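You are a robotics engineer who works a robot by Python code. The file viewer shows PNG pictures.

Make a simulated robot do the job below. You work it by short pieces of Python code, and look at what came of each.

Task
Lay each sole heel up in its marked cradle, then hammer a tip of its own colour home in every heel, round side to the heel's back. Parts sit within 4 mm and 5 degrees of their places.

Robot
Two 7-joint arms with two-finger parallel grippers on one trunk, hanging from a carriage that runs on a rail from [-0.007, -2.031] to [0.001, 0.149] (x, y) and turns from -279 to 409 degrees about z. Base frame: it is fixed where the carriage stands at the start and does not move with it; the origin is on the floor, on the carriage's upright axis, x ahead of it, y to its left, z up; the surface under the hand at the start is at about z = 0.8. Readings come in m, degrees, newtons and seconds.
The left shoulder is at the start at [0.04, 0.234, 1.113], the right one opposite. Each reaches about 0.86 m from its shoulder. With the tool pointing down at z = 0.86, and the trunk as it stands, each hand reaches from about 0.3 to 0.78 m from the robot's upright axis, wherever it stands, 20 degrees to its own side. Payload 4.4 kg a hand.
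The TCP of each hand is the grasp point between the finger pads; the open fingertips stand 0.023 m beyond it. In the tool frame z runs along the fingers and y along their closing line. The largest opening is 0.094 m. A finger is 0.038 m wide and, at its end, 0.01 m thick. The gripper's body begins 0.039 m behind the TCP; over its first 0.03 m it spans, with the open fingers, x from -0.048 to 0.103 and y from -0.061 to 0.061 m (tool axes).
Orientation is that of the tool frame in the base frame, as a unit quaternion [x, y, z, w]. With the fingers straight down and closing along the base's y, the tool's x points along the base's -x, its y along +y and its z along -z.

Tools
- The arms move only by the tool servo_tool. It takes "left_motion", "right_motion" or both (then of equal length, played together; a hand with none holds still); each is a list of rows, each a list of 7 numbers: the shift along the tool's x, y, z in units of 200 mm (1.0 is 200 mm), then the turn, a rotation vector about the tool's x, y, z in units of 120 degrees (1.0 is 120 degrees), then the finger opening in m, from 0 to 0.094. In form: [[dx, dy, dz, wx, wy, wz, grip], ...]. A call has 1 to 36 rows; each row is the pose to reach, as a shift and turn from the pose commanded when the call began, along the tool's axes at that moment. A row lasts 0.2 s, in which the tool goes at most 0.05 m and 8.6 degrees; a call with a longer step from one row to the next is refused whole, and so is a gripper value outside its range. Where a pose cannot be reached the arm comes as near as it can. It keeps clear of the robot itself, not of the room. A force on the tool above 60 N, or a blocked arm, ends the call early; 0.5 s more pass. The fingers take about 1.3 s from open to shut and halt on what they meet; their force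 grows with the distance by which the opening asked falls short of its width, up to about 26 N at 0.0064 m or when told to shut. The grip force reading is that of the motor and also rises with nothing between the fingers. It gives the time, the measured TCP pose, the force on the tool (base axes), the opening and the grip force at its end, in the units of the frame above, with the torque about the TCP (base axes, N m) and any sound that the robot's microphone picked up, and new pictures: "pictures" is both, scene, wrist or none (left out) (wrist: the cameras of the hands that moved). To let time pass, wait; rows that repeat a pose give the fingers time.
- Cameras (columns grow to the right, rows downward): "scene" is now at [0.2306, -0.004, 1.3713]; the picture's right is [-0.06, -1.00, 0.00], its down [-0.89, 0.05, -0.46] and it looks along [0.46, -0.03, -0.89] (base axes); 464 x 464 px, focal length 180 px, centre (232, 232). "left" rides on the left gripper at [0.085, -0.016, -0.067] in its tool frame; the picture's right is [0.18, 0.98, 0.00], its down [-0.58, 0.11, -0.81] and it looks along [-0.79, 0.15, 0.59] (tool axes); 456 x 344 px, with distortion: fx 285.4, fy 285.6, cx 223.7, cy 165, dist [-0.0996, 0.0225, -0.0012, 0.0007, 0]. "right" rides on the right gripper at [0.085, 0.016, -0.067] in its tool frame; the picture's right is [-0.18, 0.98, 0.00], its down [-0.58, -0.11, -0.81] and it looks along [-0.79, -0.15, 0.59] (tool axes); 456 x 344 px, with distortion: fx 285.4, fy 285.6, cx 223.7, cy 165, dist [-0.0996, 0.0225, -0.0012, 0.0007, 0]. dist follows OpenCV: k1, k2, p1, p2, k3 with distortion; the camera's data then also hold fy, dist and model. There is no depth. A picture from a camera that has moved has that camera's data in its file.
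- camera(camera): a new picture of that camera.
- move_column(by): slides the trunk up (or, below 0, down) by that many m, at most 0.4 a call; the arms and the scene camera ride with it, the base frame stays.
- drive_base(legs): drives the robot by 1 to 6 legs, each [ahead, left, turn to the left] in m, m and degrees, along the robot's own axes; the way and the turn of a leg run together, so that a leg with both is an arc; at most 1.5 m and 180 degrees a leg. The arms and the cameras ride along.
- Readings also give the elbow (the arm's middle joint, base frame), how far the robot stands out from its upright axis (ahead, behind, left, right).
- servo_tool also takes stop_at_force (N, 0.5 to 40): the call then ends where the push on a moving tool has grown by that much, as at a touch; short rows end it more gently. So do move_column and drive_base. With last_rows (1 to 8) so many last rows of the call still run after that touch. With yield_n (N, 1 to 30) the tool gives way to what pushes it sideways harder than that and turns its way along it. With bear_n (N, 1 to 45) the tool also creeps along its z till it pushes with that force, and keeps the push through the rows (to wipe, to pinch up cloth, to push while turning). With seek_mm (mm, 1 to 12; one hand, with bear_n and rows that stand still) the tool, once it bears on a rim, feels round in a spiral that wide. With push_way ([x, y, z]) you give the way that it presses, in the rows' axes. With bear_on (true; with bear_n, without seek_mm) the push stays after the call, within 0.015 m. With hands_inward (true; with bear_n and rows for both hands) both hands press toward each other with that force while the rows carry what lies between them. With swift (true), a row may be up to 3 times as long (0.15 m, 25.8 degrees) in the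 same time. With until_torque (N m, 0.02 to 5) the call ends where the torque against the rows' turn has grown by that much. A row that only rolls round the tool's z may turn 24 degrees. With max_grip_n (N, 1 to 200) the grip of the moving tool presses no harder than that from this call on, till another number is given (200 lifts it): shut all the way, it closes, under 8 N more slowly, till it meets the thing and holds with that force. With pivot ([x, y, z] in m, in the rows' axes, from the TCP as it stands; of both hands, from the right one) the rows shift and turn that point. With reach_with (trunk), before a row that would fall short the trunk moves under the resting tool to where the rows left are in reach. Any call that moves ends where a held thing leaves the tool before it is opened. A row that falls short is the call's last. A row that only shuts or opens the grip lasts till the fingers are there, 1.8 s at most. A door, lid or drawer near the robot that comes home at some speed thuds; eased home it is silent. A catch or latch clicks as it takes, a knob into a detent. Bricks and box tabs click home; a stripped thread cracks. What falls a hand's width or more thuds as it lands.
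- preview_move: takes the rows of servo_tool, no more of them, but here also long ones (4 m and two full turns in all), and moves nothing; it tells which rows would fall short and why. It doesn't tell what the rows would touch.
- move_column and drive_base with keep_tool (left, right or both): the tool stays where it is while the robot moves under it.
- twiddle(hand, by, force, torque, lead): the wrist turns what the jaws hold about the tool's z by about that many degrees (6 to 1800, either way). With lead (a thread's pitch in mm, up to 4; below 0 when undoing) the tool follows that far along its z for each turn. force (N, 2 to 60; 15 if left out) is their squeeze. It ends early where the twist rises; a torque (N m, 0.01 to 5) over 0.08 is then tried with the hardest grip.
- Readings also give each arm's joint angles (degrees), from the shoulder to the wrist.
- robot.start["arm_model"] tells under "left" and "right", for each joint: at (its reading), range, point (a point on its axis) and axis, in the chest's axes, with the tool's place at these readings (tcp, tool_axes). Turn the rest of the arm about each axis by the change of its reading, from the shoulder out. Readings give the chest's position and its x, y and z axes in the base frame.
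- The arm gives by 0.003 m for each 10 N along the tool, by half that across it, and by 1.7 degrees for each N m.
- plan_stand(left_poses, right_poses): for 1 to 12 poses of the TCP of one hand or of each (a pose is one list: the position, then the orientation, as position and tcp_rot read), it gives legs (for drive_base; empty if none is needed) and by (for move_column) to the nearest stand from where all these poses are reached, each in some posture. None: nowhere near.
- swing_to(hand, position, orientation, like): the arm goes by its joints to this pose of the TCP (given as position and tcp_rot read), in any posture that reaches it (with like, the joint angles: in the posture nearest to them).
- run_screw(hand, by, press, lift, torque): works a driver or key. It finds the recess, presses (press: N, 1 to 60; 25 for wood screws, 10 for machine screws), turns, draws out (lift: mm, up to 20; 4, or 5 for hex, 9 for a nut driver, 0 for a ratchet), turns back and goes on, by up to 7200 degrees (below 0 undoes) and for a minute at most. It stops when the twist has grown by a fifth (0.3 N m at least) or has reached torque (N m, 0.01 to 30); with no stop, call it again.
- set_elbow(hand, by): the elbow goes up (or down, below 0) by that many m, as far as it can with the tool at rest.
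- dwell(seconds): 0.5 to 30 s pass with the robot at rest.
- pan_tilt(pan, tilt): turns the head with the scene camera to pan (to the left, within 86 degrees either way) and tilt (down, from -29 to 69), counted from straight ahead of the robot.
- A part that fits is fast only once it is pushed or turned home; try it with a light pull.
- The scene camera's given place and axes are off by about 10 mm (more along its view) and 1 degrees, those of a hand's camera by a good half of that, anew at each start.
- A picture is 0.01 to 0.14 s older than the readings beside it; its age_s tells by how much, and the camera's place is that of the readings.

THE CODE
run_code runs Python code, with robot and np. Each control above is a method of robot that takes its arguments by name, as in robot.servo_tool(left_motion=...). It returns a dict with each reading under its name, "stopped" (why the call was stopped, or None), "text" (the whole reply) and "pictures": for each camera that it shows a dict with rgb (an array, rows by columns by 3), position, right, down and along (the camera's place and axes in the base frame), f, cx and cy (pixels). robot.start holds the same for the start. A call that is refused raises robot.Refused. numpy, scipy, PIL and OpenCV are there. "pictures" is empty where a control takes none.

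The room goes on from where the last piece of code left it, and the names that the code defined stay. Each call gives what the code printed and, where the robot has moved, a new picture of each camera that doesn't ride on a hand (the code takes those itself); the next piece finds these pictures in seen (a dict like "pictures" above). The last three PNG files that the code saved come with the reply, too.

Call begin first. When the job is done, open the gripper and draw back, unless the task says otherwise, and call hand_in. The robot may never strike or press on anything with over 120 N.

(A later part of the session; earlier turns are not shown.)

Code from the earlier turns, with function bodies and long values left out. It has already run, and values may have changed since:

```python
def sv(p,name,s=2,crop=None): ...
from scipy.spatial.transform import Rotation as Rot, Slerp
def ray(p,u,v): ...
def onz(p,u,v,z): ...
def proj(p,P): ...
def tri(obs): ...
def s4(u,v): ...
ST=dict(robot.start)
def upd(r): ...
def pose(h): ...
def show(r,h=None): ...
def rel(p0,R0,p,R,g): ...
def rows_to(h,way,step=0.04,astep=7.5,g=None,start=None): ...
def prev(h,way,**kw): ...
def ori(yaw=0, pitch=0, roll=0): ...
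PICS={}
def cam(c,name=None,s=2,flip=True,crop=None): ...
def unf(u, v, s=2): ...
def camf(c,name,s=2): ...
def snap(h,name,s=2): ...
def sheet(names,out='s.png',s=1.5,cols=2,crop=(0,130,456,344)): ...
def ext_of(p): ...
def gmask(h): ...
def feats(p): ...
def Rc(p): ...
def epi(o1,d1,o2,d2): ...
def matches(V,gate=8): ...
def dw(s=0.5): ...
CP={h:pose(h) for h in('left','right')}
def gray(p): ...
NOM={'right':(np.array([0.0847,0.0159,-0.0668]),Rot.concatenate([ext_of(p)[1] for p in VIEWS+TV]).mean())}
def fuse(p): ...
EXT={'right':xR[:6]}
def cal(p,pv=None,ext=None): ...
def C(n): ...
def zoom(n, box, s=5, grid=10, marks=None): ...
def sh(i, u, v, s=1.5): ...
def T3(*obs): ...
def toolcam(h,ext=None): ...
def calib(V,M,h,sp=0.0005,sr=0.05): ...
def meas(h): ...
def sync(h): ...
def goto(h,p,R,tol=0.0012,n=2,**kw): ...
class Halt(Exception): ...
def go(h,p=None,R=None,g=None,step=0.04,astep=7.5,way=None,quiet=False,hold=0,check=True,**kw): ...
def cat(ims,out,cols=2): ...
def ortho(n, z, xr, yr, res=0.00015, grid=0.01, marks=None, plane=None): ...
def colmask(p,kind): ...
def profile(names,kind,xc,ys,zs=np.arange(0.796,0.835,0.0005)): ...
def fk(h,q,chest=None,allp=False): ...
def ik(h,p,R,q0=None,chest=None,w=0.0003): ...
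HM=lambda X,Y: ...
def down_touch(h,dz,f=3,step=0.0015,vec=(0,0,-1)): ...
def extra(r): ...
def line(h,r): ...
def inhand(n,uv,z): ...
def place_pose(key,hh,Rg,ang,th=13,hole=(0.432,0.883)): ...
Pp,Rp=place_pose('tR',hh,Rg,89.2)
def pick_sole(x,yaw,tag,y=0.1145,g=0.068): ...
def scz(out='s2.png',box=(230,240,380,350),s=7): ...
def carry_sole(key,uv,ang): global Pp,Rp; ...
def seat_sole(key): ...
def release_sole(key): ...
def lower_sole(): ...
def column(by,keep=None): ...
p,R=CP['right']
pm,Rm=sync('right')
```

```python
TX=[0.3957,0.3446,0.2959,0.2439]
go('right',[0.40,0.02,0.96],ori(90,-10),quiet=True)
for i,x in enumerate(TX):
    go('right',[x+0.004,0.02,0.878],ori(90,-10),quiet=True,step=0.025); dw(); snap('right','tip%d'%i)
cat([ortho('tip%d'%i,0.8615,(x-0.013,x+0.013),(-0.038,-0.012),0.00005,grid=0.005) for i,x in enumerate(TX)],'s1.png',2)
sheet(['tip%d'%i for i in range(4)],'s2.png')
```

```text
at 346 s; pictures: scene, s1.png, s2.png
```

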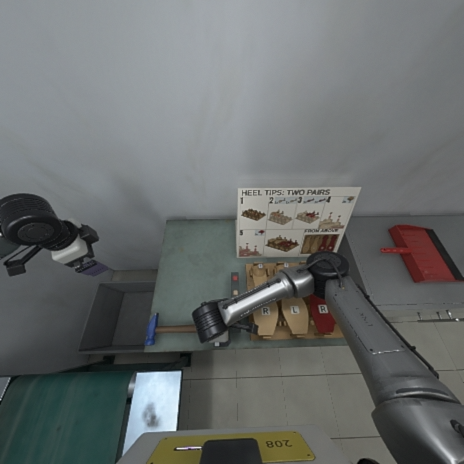

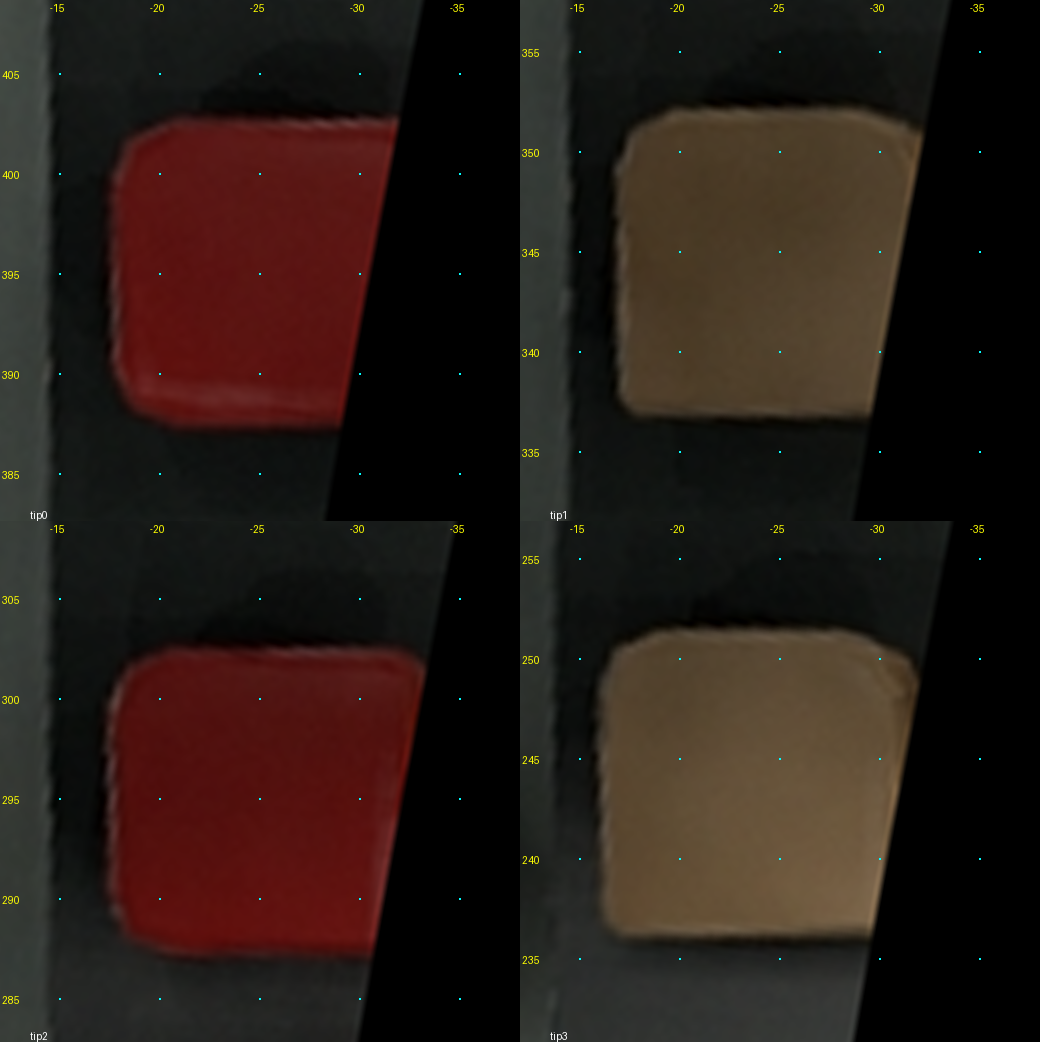

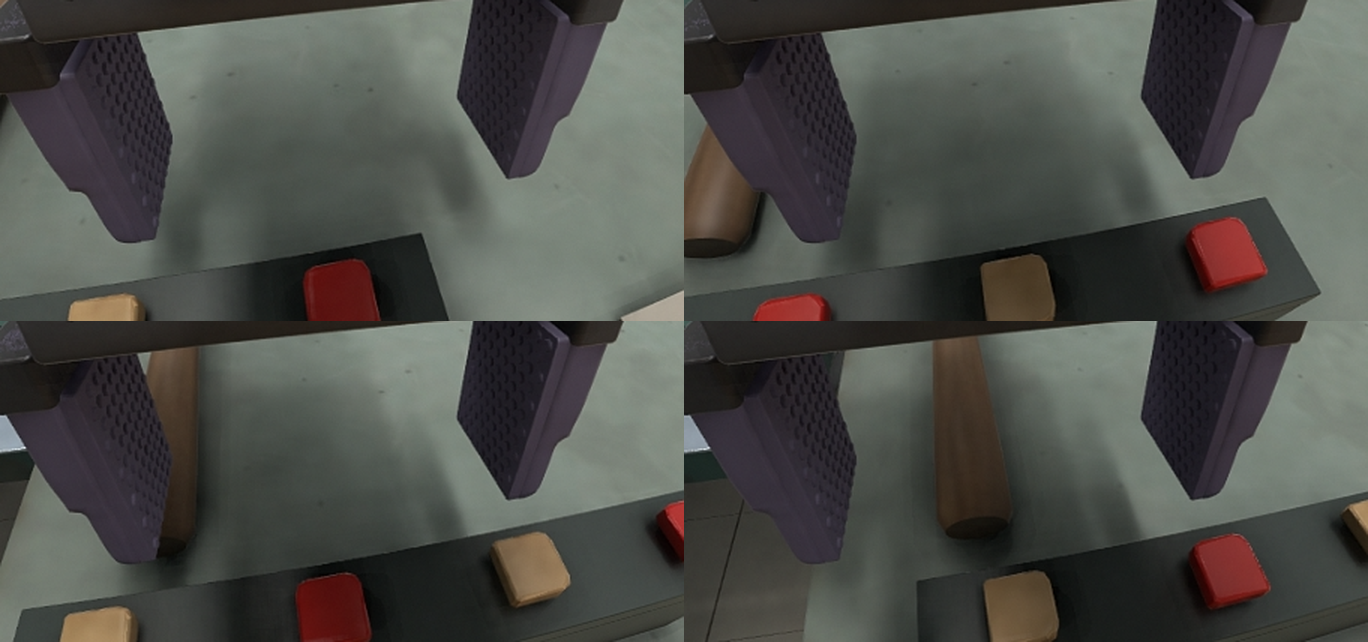

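```python
for i in (3,2,1,0):
    x=TX[i]; go('right',[x+0.002,0.003,0.893],ori(90,-12),quiet=True,step=0.025); dw(); snap('right','tq%d'%i)
cat([ortho('tq%d'%i,0.8615,(x-0.013,x+0.013),(-0.038,-0.012),0.00005,grid=0.005) for i,x in enumerate(TX)],'s1.png',2)
go('right',[0.44,0.0,0.94],ori(90,0),quiet=True)
go('left',way=[([0.36,0.20,0.98],ori(-90,10)),([0.32,0.04,0.88],ori(-90,20))]); dw(); snap('left','L4')
sheet(['L4'],'s2.png',3,crop=(0,110,456,344))
```

```text
left p [0.3196 0.0385 0.8787] F [0.9, 0.0, -0.7] M [0.0, -0.03, -0.02] w 0.0938 gf 0.1 j [50, 34, -88, 124, 51, -71, -1] stop
at 356 s; pictures: scene, s1.png, s2.png
```

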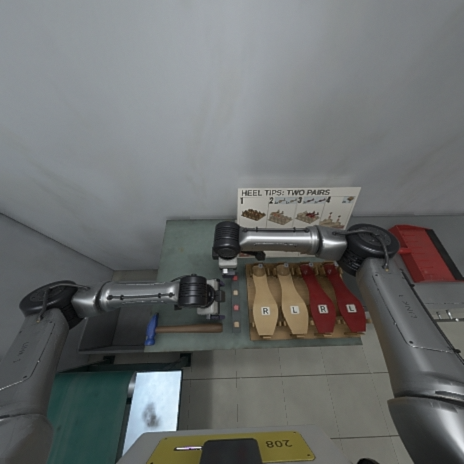

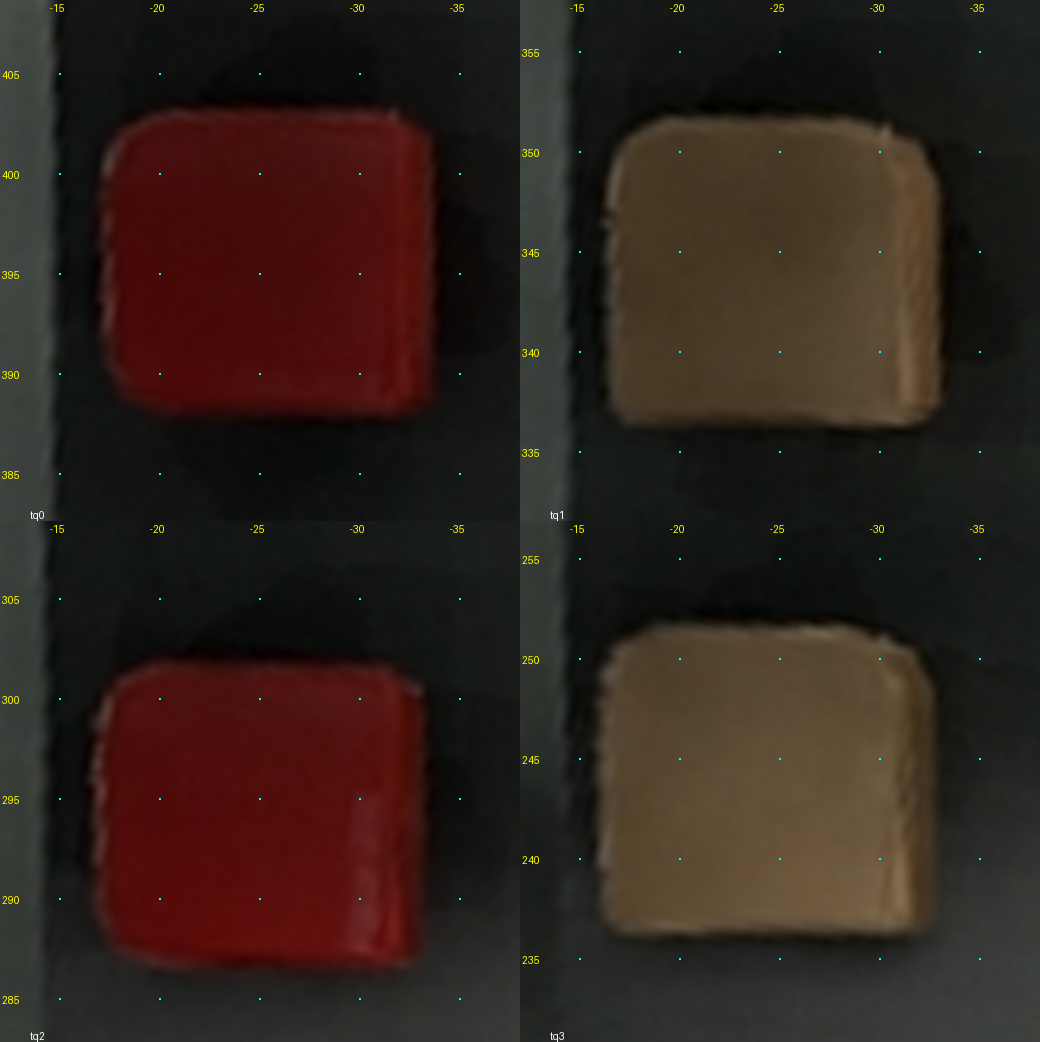

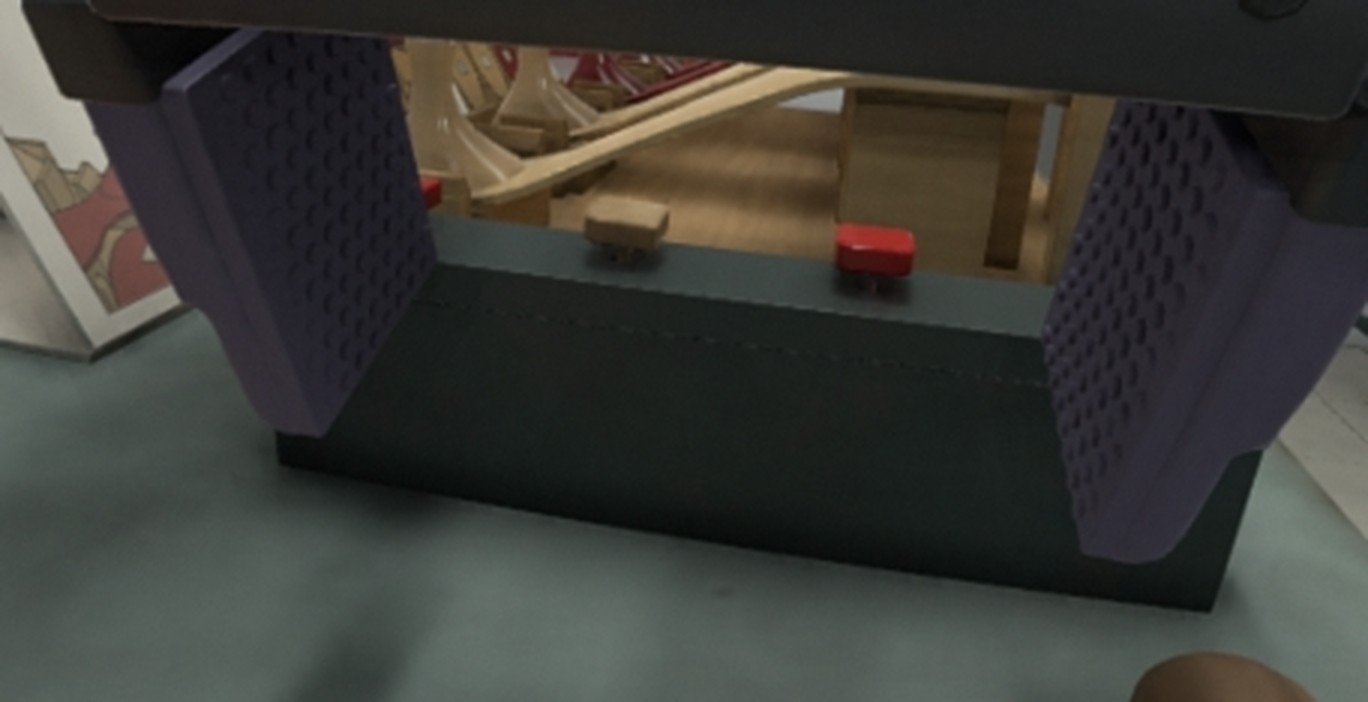

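```python
NOM['left']=(np.array([0.0847,-0.0159,-0.0668]),Rot.concatenate([ext_of(PICS[n])[1] for n in('L1','L2','L3','L4')]).mean()); EXT['left']=np.zeros(6)
print(NOM['left'][1].as_matrix())
go('left',way=[([0.33,0.10,0.92],ori(-90,15)),([0.36,0.16,0.93],ori(-90,15))],quiet=True)
go('right',[0.36,-0.024,0.94],ori(0,0),g=0.03,quiet=True)
X0=0.006
goto('right',[0.3441+X0,-0.024,0.895],ori(0,0),tol=0.0008); dw(); snap('right','p1')
ortho('p1',0.8615,(0.3441-0.02,0.3441+0.02),(-0.044,-0.004),0.00007,grid=0.005,marks=[fuse(PICS['p1'])['tp2']]).save('s2.png')
sheet(['p1'],'s1.png',2.5)
```

```text
[[ 0.184  -0.581  -0.7929]
 [ 0.9829  0.1066  0.15  ]
 [-0.0026 -0.8069  0.5907]]
at 363 s; pictures: scene, s2.png, s1.png
```

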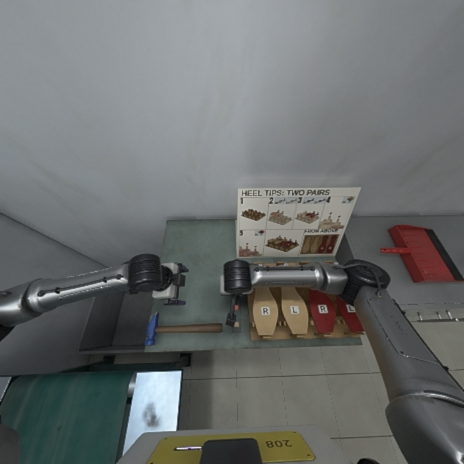

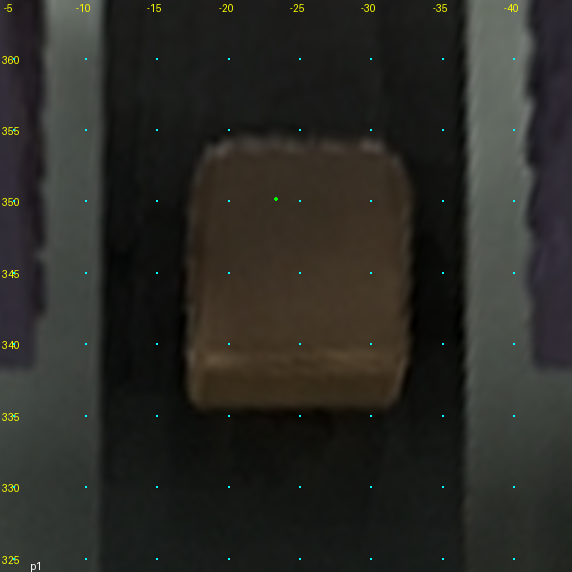

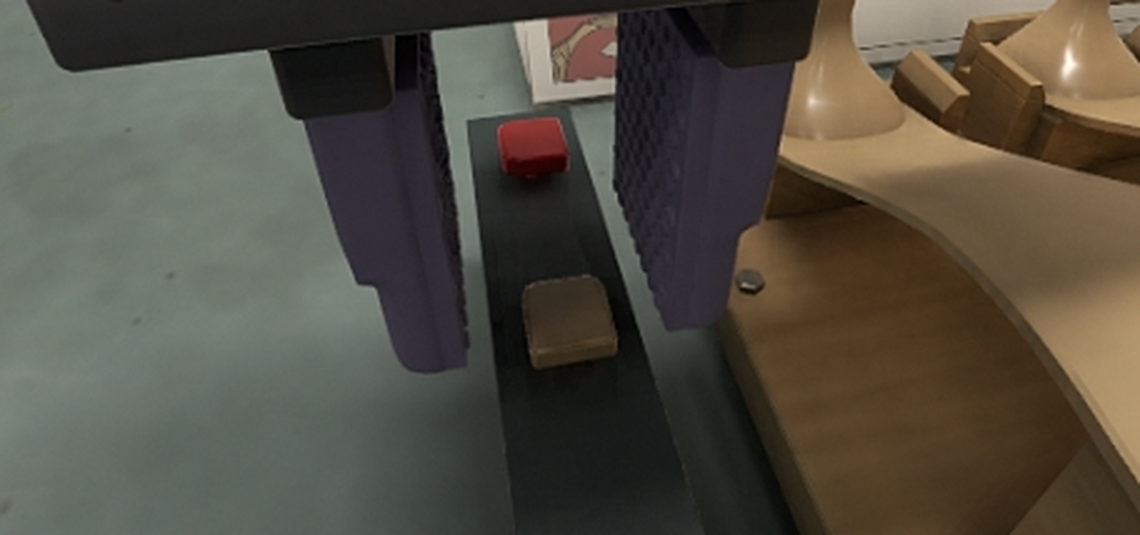

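```python
def toolortho(n,z,xr=(-0.012,0.022),yr=(-0.017,0.017),res=0.00006,marks=None):
    # view in tool axes on the plane tool z=const; up = -tool x (away from camera), left = +tool y
    p=dict(toolcam(PICS[n]['hand'])); p['rgb']=PICS[n]['rgb']; F=np.diag([-1,1,-1])
    for k in('position','right','down','along'): p[k]=F@p[k]
    return ortho(p,-z,(-xr[1],-xr[0]),yr,res,0.005,marks)
goto('right',[0.3452+X0,-0.025,0.879],ori(0,0),tol=0.0007,step=0.005); dw(); snap('right','p2'); print(fuse(PICS['p2'])['tp2'])
toolortho('p2',0.0155).save('s2.png'); sheet(['p2'],'s1.png',2.5)
```

```text
[ 0.3513 -0.025   0.8787]
at 366 s; pictures: scene, s2.png, s1.png
```

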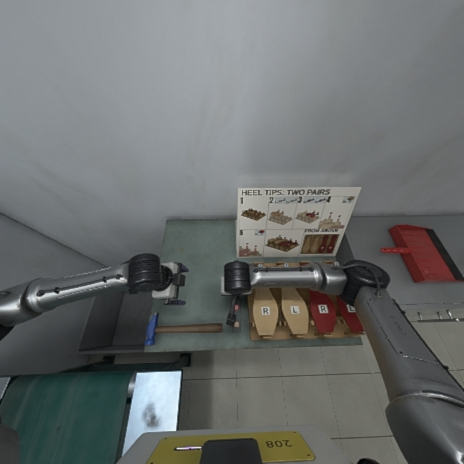

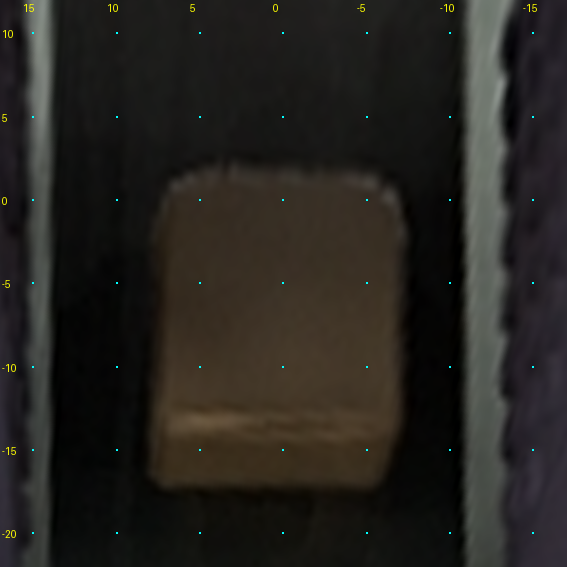

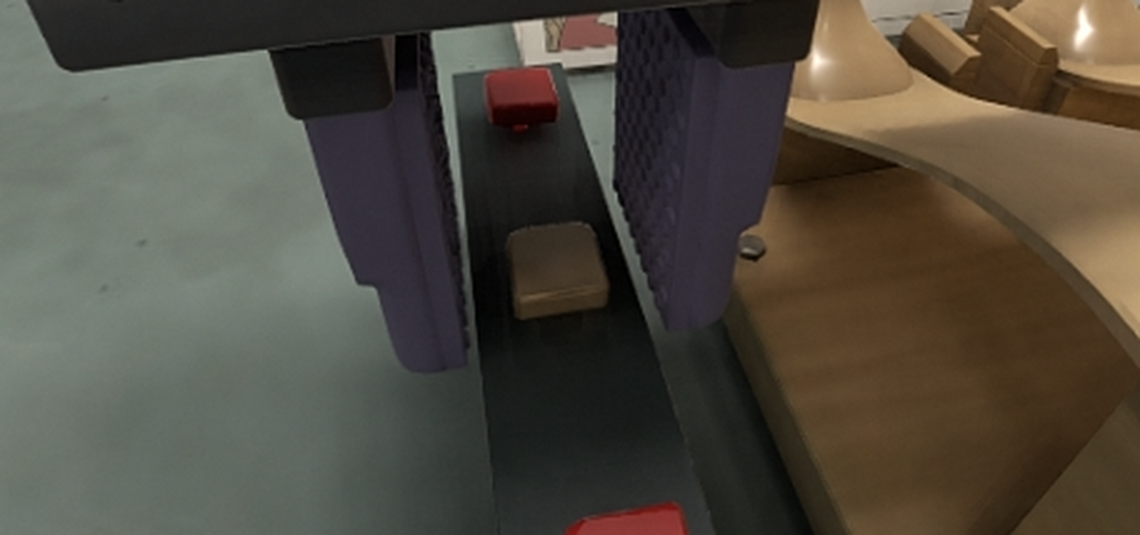

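```python
go('right',None,None,g=0.0,max_grip_n=15); r=dw(1.0); line('right',r); snap('right','p3')
p,R=CP['right']
go('right',p+[0,0,0.008],None,step=0.002,stop_at_force=8)
go('right',p+[0,0,0.03],None,step=0.003,stop_at_force=8); dw(); snap('right','p4')
go('left',[0.348,0.035,0.895],ori(-90,25),quiet=True); dw(); snap('left','L5')
cat([toolortho('p3',0.0155),toolortho('p4',0.0155)],'s2.png'); sheet(['p3','p4'],'s1.png',1.5); sheet(['L5'],'s3.png',3,crop=(0,110,456,344))
```

```text
right p [ 0.3515 -0.025   0.8789] F [-0.2, 0.1, -0.1] M [0.01, -0.01, -0.01] w 0.0143 gf 14.0 j [53, 23, -88, 114, 54, -93, 90] stop  
right p [ 0.3515 -0.025   0.8789] F [-0.3, 0.7, -0.2] M [-0.02, 0.0, 0.0] w 0.0143 gf 14.4 j [53, 23, -88, 114, 54, -93, 90] stop  
right p [ 0.3518 -0.0258  0.888 ] F [-0.2, 0.1, -0.2] M [0.0, -0.02, -0.02] w 0.0143 gf 13.7 j [54, 23, -87, 115, 55, -94, 91] stop  
right p [ 0.3516 -0.0253  0.9105] F [-0.1, -0.3, 0.5] M [-0.01, -0.03, 0.0] w 0.0143 gf 14.2 j [55, 23, -85, 117, 57, -96, 92] stop
at 374 s; pictures: scene, s2.png, s1.png, s3.png
```

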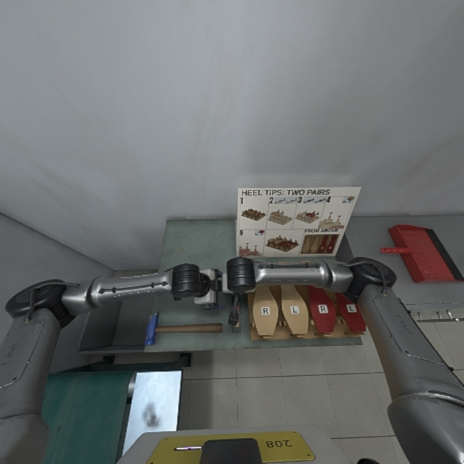

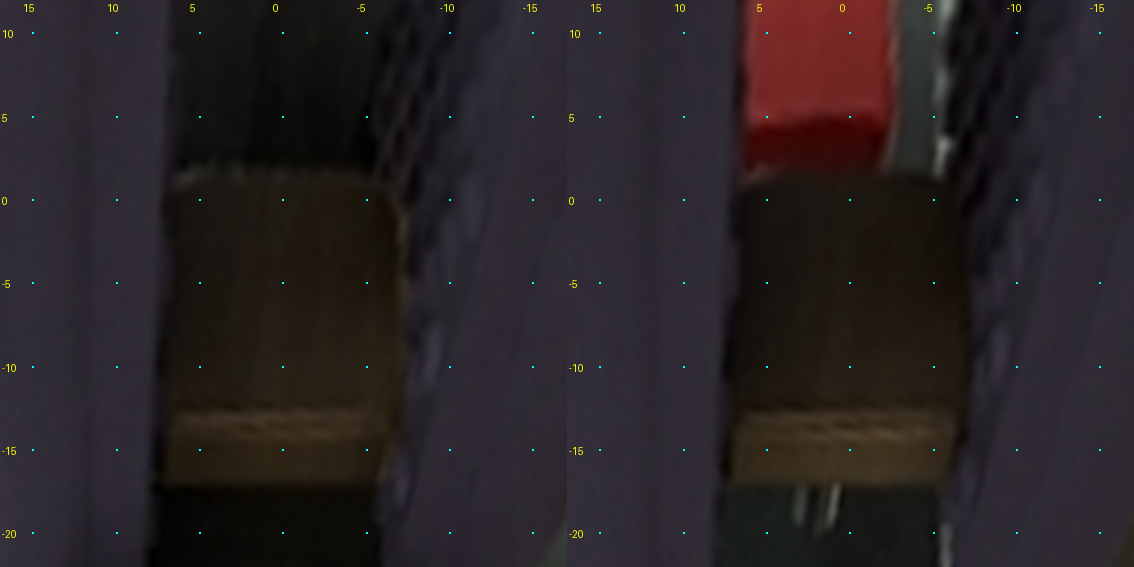

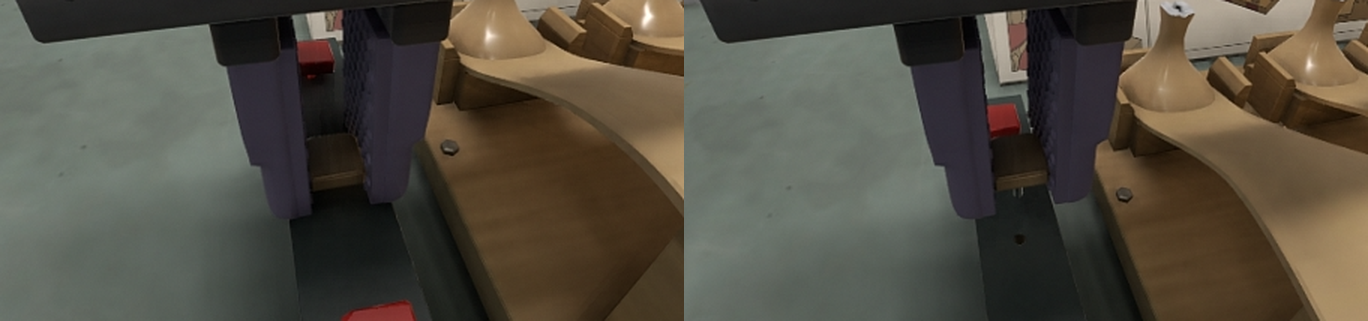

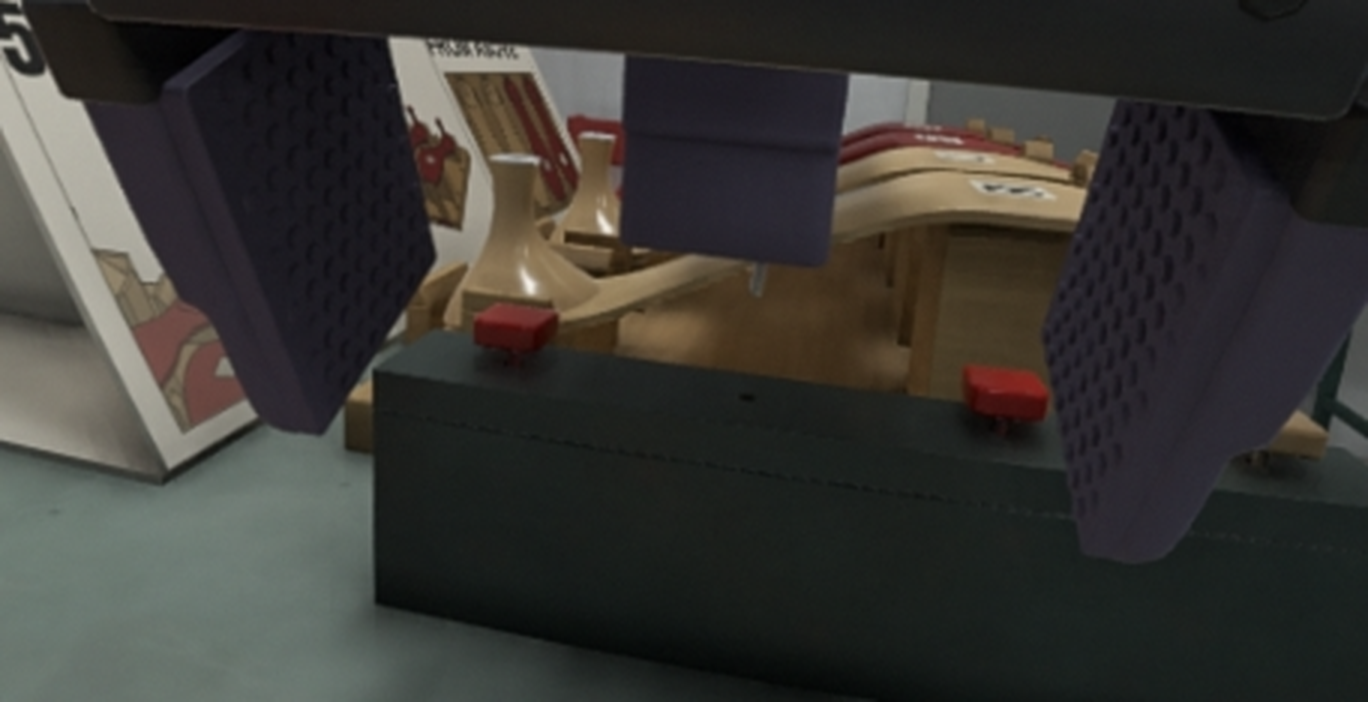

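```python
go('left',[0.36,0.10,0.92],ori(-90,20),quiet=True)
go('right',way=[([0.36,-0.03,0.95],None),([0.436,-0.121,0.95],None)],quiet=True); dw(); snap('right','q0')
goto('right',[0.438,-0.1205,0.925],ori(0,0),step=0.01,tol=0.0008); dw(); snap('right','q1')
go('left',[0.425,0.005,0.915],ori(-90,20),quiet=True); dw(); snap('left','L6')
cat([zoom('q0',(180,10,280,110),6),zoom('q1',(180,40,280,140),6)],'s1.png'); sheet(['L6'],'s3.png',3,crop=(0,110,456,344))
for k,n,uv in[('tR','h2',sh(1,1075,237)),('tL','tLd',sh(0,405,247)),('rR','rRd',sh(0,388,232)),('rL','rLd',sh(2,394,231+321))]: print(k,onz(C(n),*uv,0.883))
T3(('h2',sh(1,1075,237)),('k2',sh(3,996,349)));T3(('tLd',sh(0,405,247)),('k2',sh(3,1022,453)),('k1',sh(2,307,339)));T3(('rRd',sh(0,388,232)),('k1',sh(2,326,420)));T3(('rLd',sh(0,394,231)),('k1',sh(2,364,582)));
```

```text
tR [ 0.4313 -0.1205  0.883 ]
tL [ 0.432  -0.2166  0.883 ]
rR [ 0.4315 -0.3094  0.883 ]
rL [ 0.4305 -0.4037  0.883 ]
[ 0.4332 -0.1211  0.8847] [[0.3, -1.0], [0.1, 0.1]]
[ 0.4335 -0.2168  0.8839] [[-1.7, -2.7], [-0.5, -1.7], [0.7, 1.2]]
[ 0.4333 -0.31    0.8844] [[0.9, -1.8], [0.3, 0.4]]
[ 0.4327 -0.4047  0.885 ] [[1.6, -1.3], [0.3, 0.7]]
at 383 s; pictures: scene, s1.png, s3.png
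```

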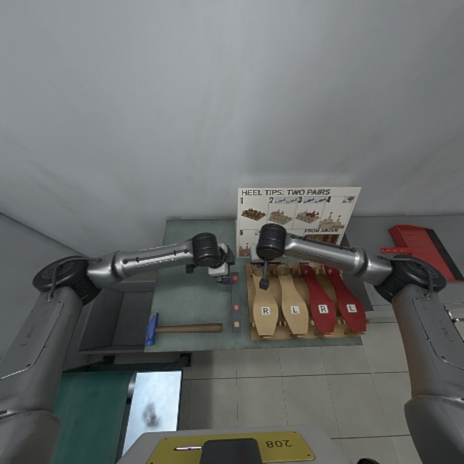

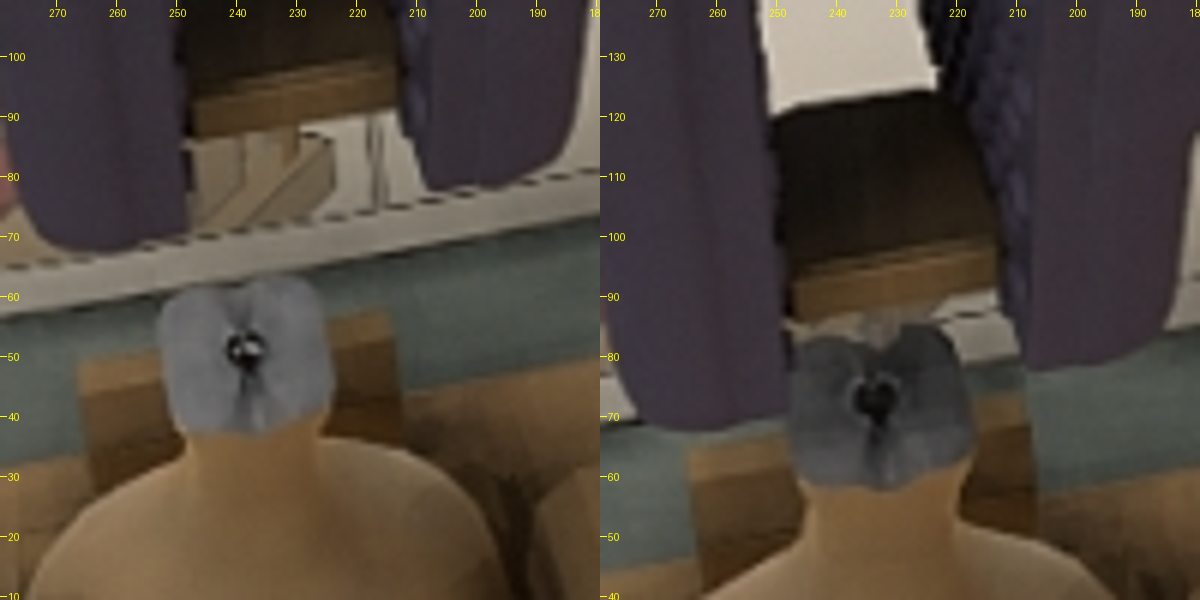

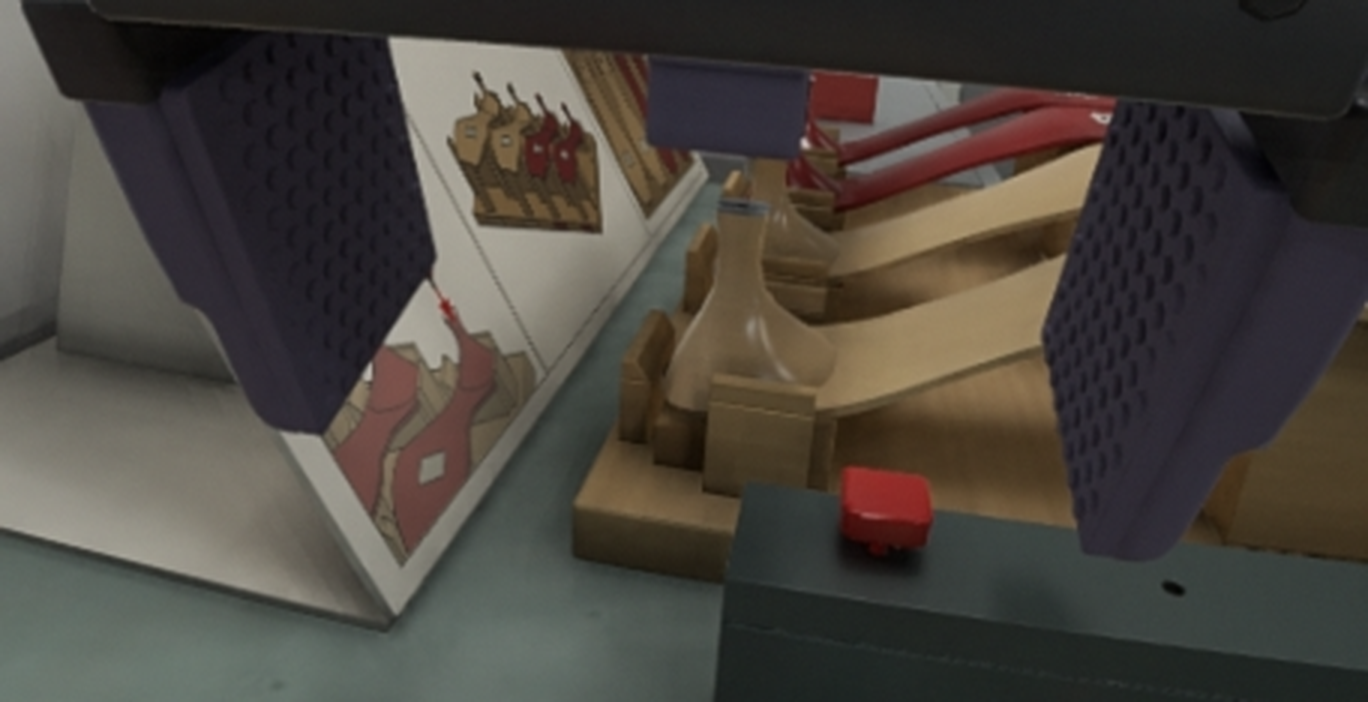

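```python
Xh=T3(('h2',sh(1,1075,237)),('k2',sh(3,996,349)),('q0',(238.7,51)),('q1',(233.7,73)))
for z in(0.883,0.8845,0.886): print(z,inhand('q1',(233.7,73),z),inhand('q0',(238.7,51),z))
print(proj(toolcam('right'),np.array([[0.00575,0,0.033],[0.00575,0,0.041]])))
```

```text
[ 0.433  -0.1204  0.8843] [[-3.2, -1.4], [0.4, 0.1], [-0.7, 0.8], [-0.5, -0.5]]
0.883 (array([0.0037, 0.0007, 0.0435]), array([ 0.4342, -0.1204,  0.883 ])) (array([0.0026, 0.0037, 0.0632]), array([ 0.4333, -0.1201,  0.883 ]))
0.8845 (array([0.0048, 0.0009, 0.042 ]), array([ 0.4331, -0.1202,  0.8845])) (array([0.0036, 0.0038, 0.0617]), array([ 0.4324, -0.12  ,  0.8845]))
0.886 (array([0.0059, 0.001 , 0.0405]), array([ 0.432 , -0.1201,  0.886 ])) (array([0.0045, 0.0039, 0.0602]), array([ 0.4315, -0.1199,  0.886 ]))
[[231.9572  83.7143]
 [231.5503  72.8965]]
at 383 s; pictures: none, as the robot has not moved
```

```python
def nudge(h,d,**kw):
    p,R=CP[h]; return go(h,p+np.array(d)*1e-3,None,quiet=True,check=False,**kw)
def holeview(n,pin=(0.00575,0,0.033),zp=0.8845,out='s1.png'):
    p=fuse(PICS[n]); zt=p['tp2'][2]-zp
    print('tcp',p['tp2'],'plate at tool z',round(zt,4),'gap',round(zt-pin[2],4))
    im=toolortho(n,zt,xr=(-0.007,0.019),yr=(-0.013,0.013),res=0.00004,marks=[(-pin[0],pin[1])])
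    cat([im,zoom(n,(185,50,285,150),6)],out)
nudge('right',(1,0.9,-6),step=0.003); dw(); snap('right','q2'); holeview('q2')
```

```text
tcp [ 0.4392 -0.1203  0.9198] plate at tool z 0.0353 gap 0.0023
at 384 s; pictures: scene, s1.png
```

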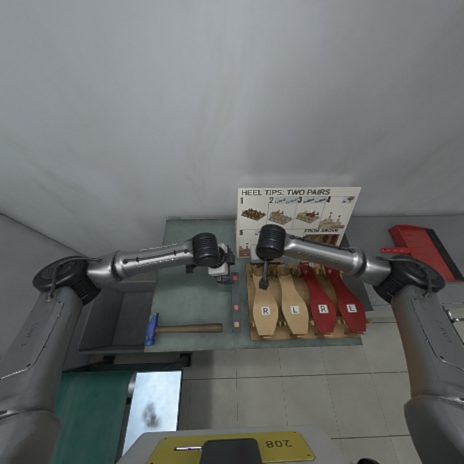

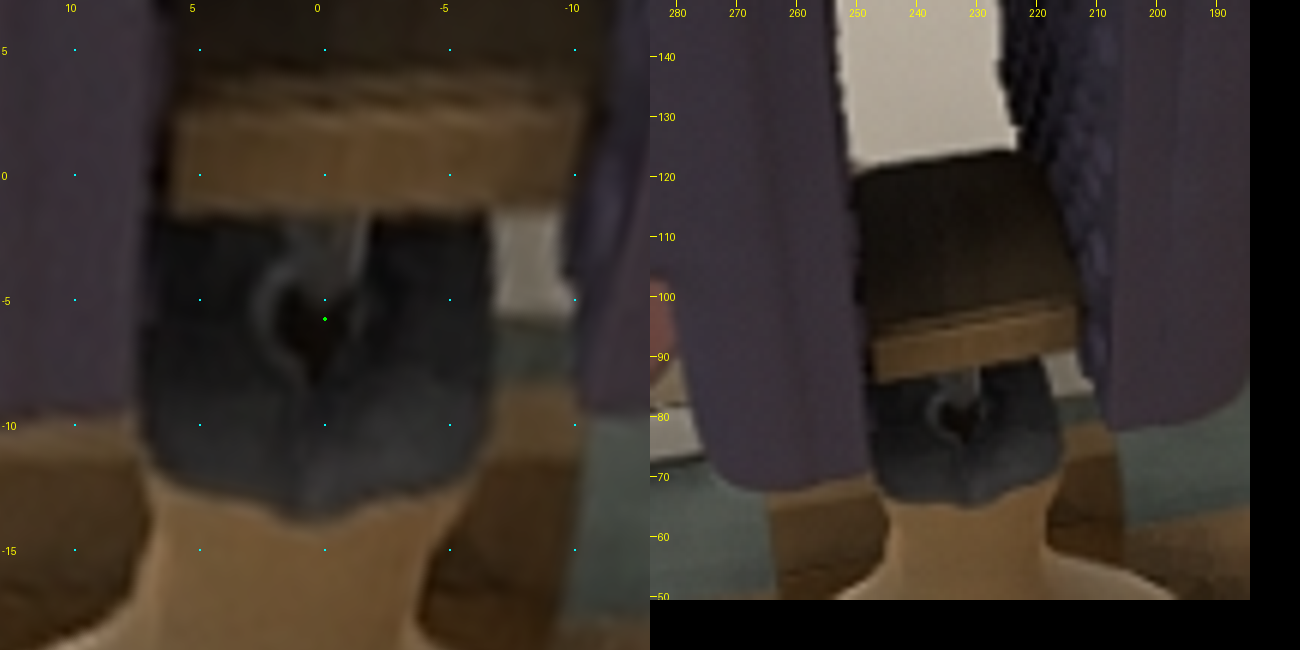

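```python
nudge('right',(0.2,0.4,0))
r=down_touch('right',0.013,f=3,step=0.0006); dw(); snap('right','q3'); snap('left','L7'); holeview('q3'); print(ST['right_ft_force'],ST['right_moment'])
zoom('L7',(160,140,260,200),10).save('s2.png')
```

```text
right p [ 0.442  -0.1193  0.9178] F [-1.2, 0.0, 0.8] M [-0.01, 0.01, 0.02] w 0.0143 gf 14.2 j [58, 35, -80, 110, 63, -91, 73] stop stopped in row 7 (right hand): the force on the tool changed by as much as was asked; the  
tcp [ 0.4404 -0.1209  0.9179] plate at tool z 0.0334 gap 0.0004
[-0.4, -0.5, -0.4] [0.02, 0.04, 0.02]
at 387 s; pictures: scene, s1.png, s2.png
```

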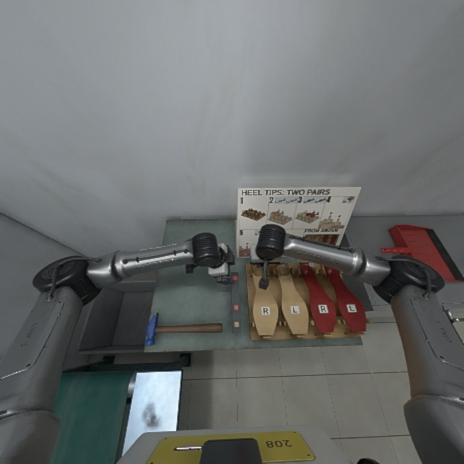

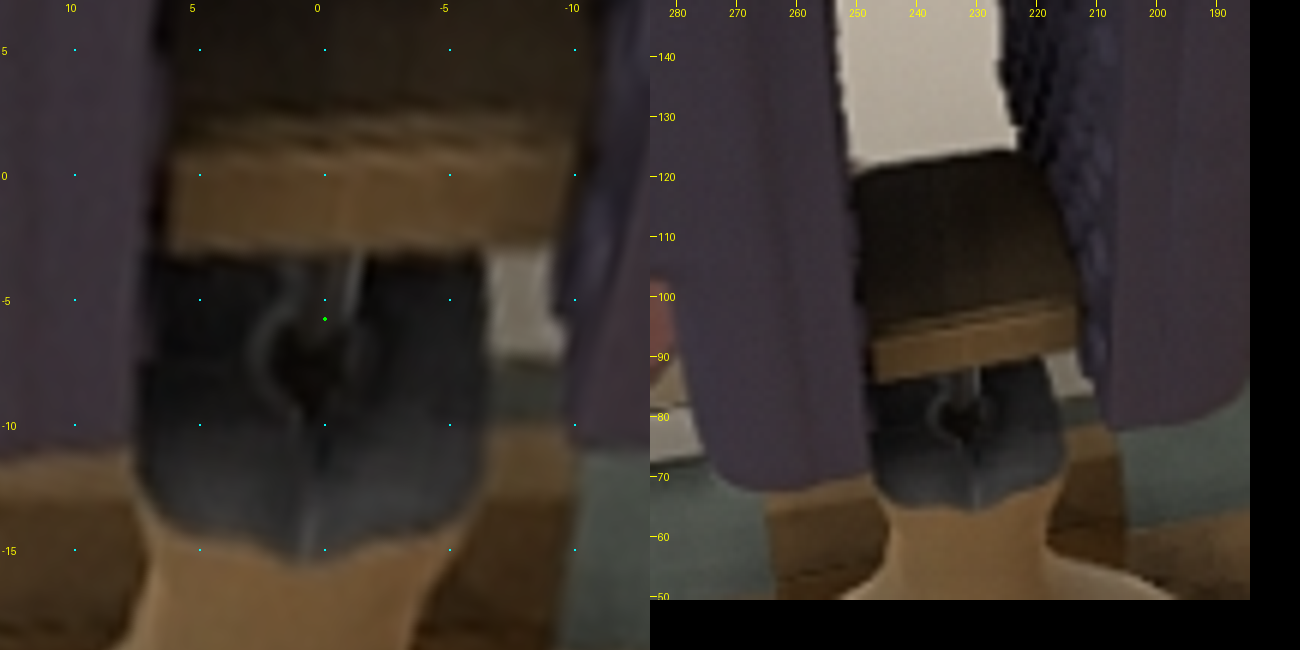

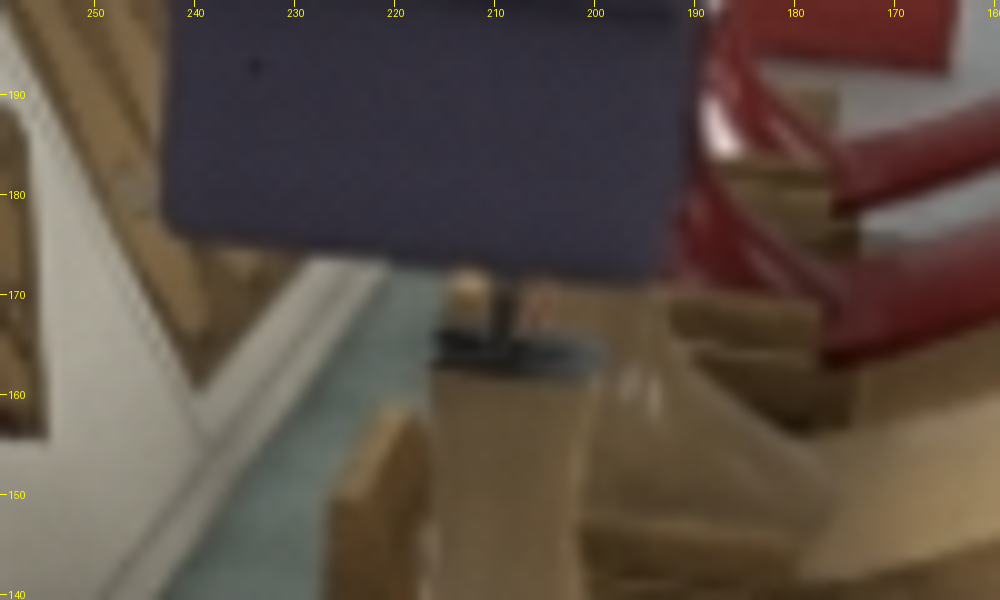

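```python
nudge('right',(-1.4,0.5,0.7)); dw(); snap('right','q4'); holeview('q4',out='s2.png')
r=down_touch('right',0.012,f=4,step=0.0006); dw(); snap('right','q5'); snap('left','L7'); holeview('q5'); print(ST['right_ft_force'],ST['right_moment'])
zoom('L7',(160,140,260,200),10).save('s3.png')
```

```text
tcp [ 0.4389 -0.1186  0.9178] plate at tool z 0.0333 gap 0.0003
right p [ 0.4395 -0.1188  0.9171] F [-0.7, 0.2, 1.6] M [0.0, 0.03, -0.02] w 0.0143 gf 14.2 j [58, 35, -80, 111, 63, -91, 74] stop stopped in row 5 (right hand): the force on the tool changed by as much as was asked; the  
tcp [ 0.4391 -0.1185  0.9177] plate at tool z 0.0332 gap 0.0002
[0.3, -0.9, 1.0] [-0.01, 0.01, -0.01]
at 390 s; pictures: scene, s2.png, s1.png, s3.png
```

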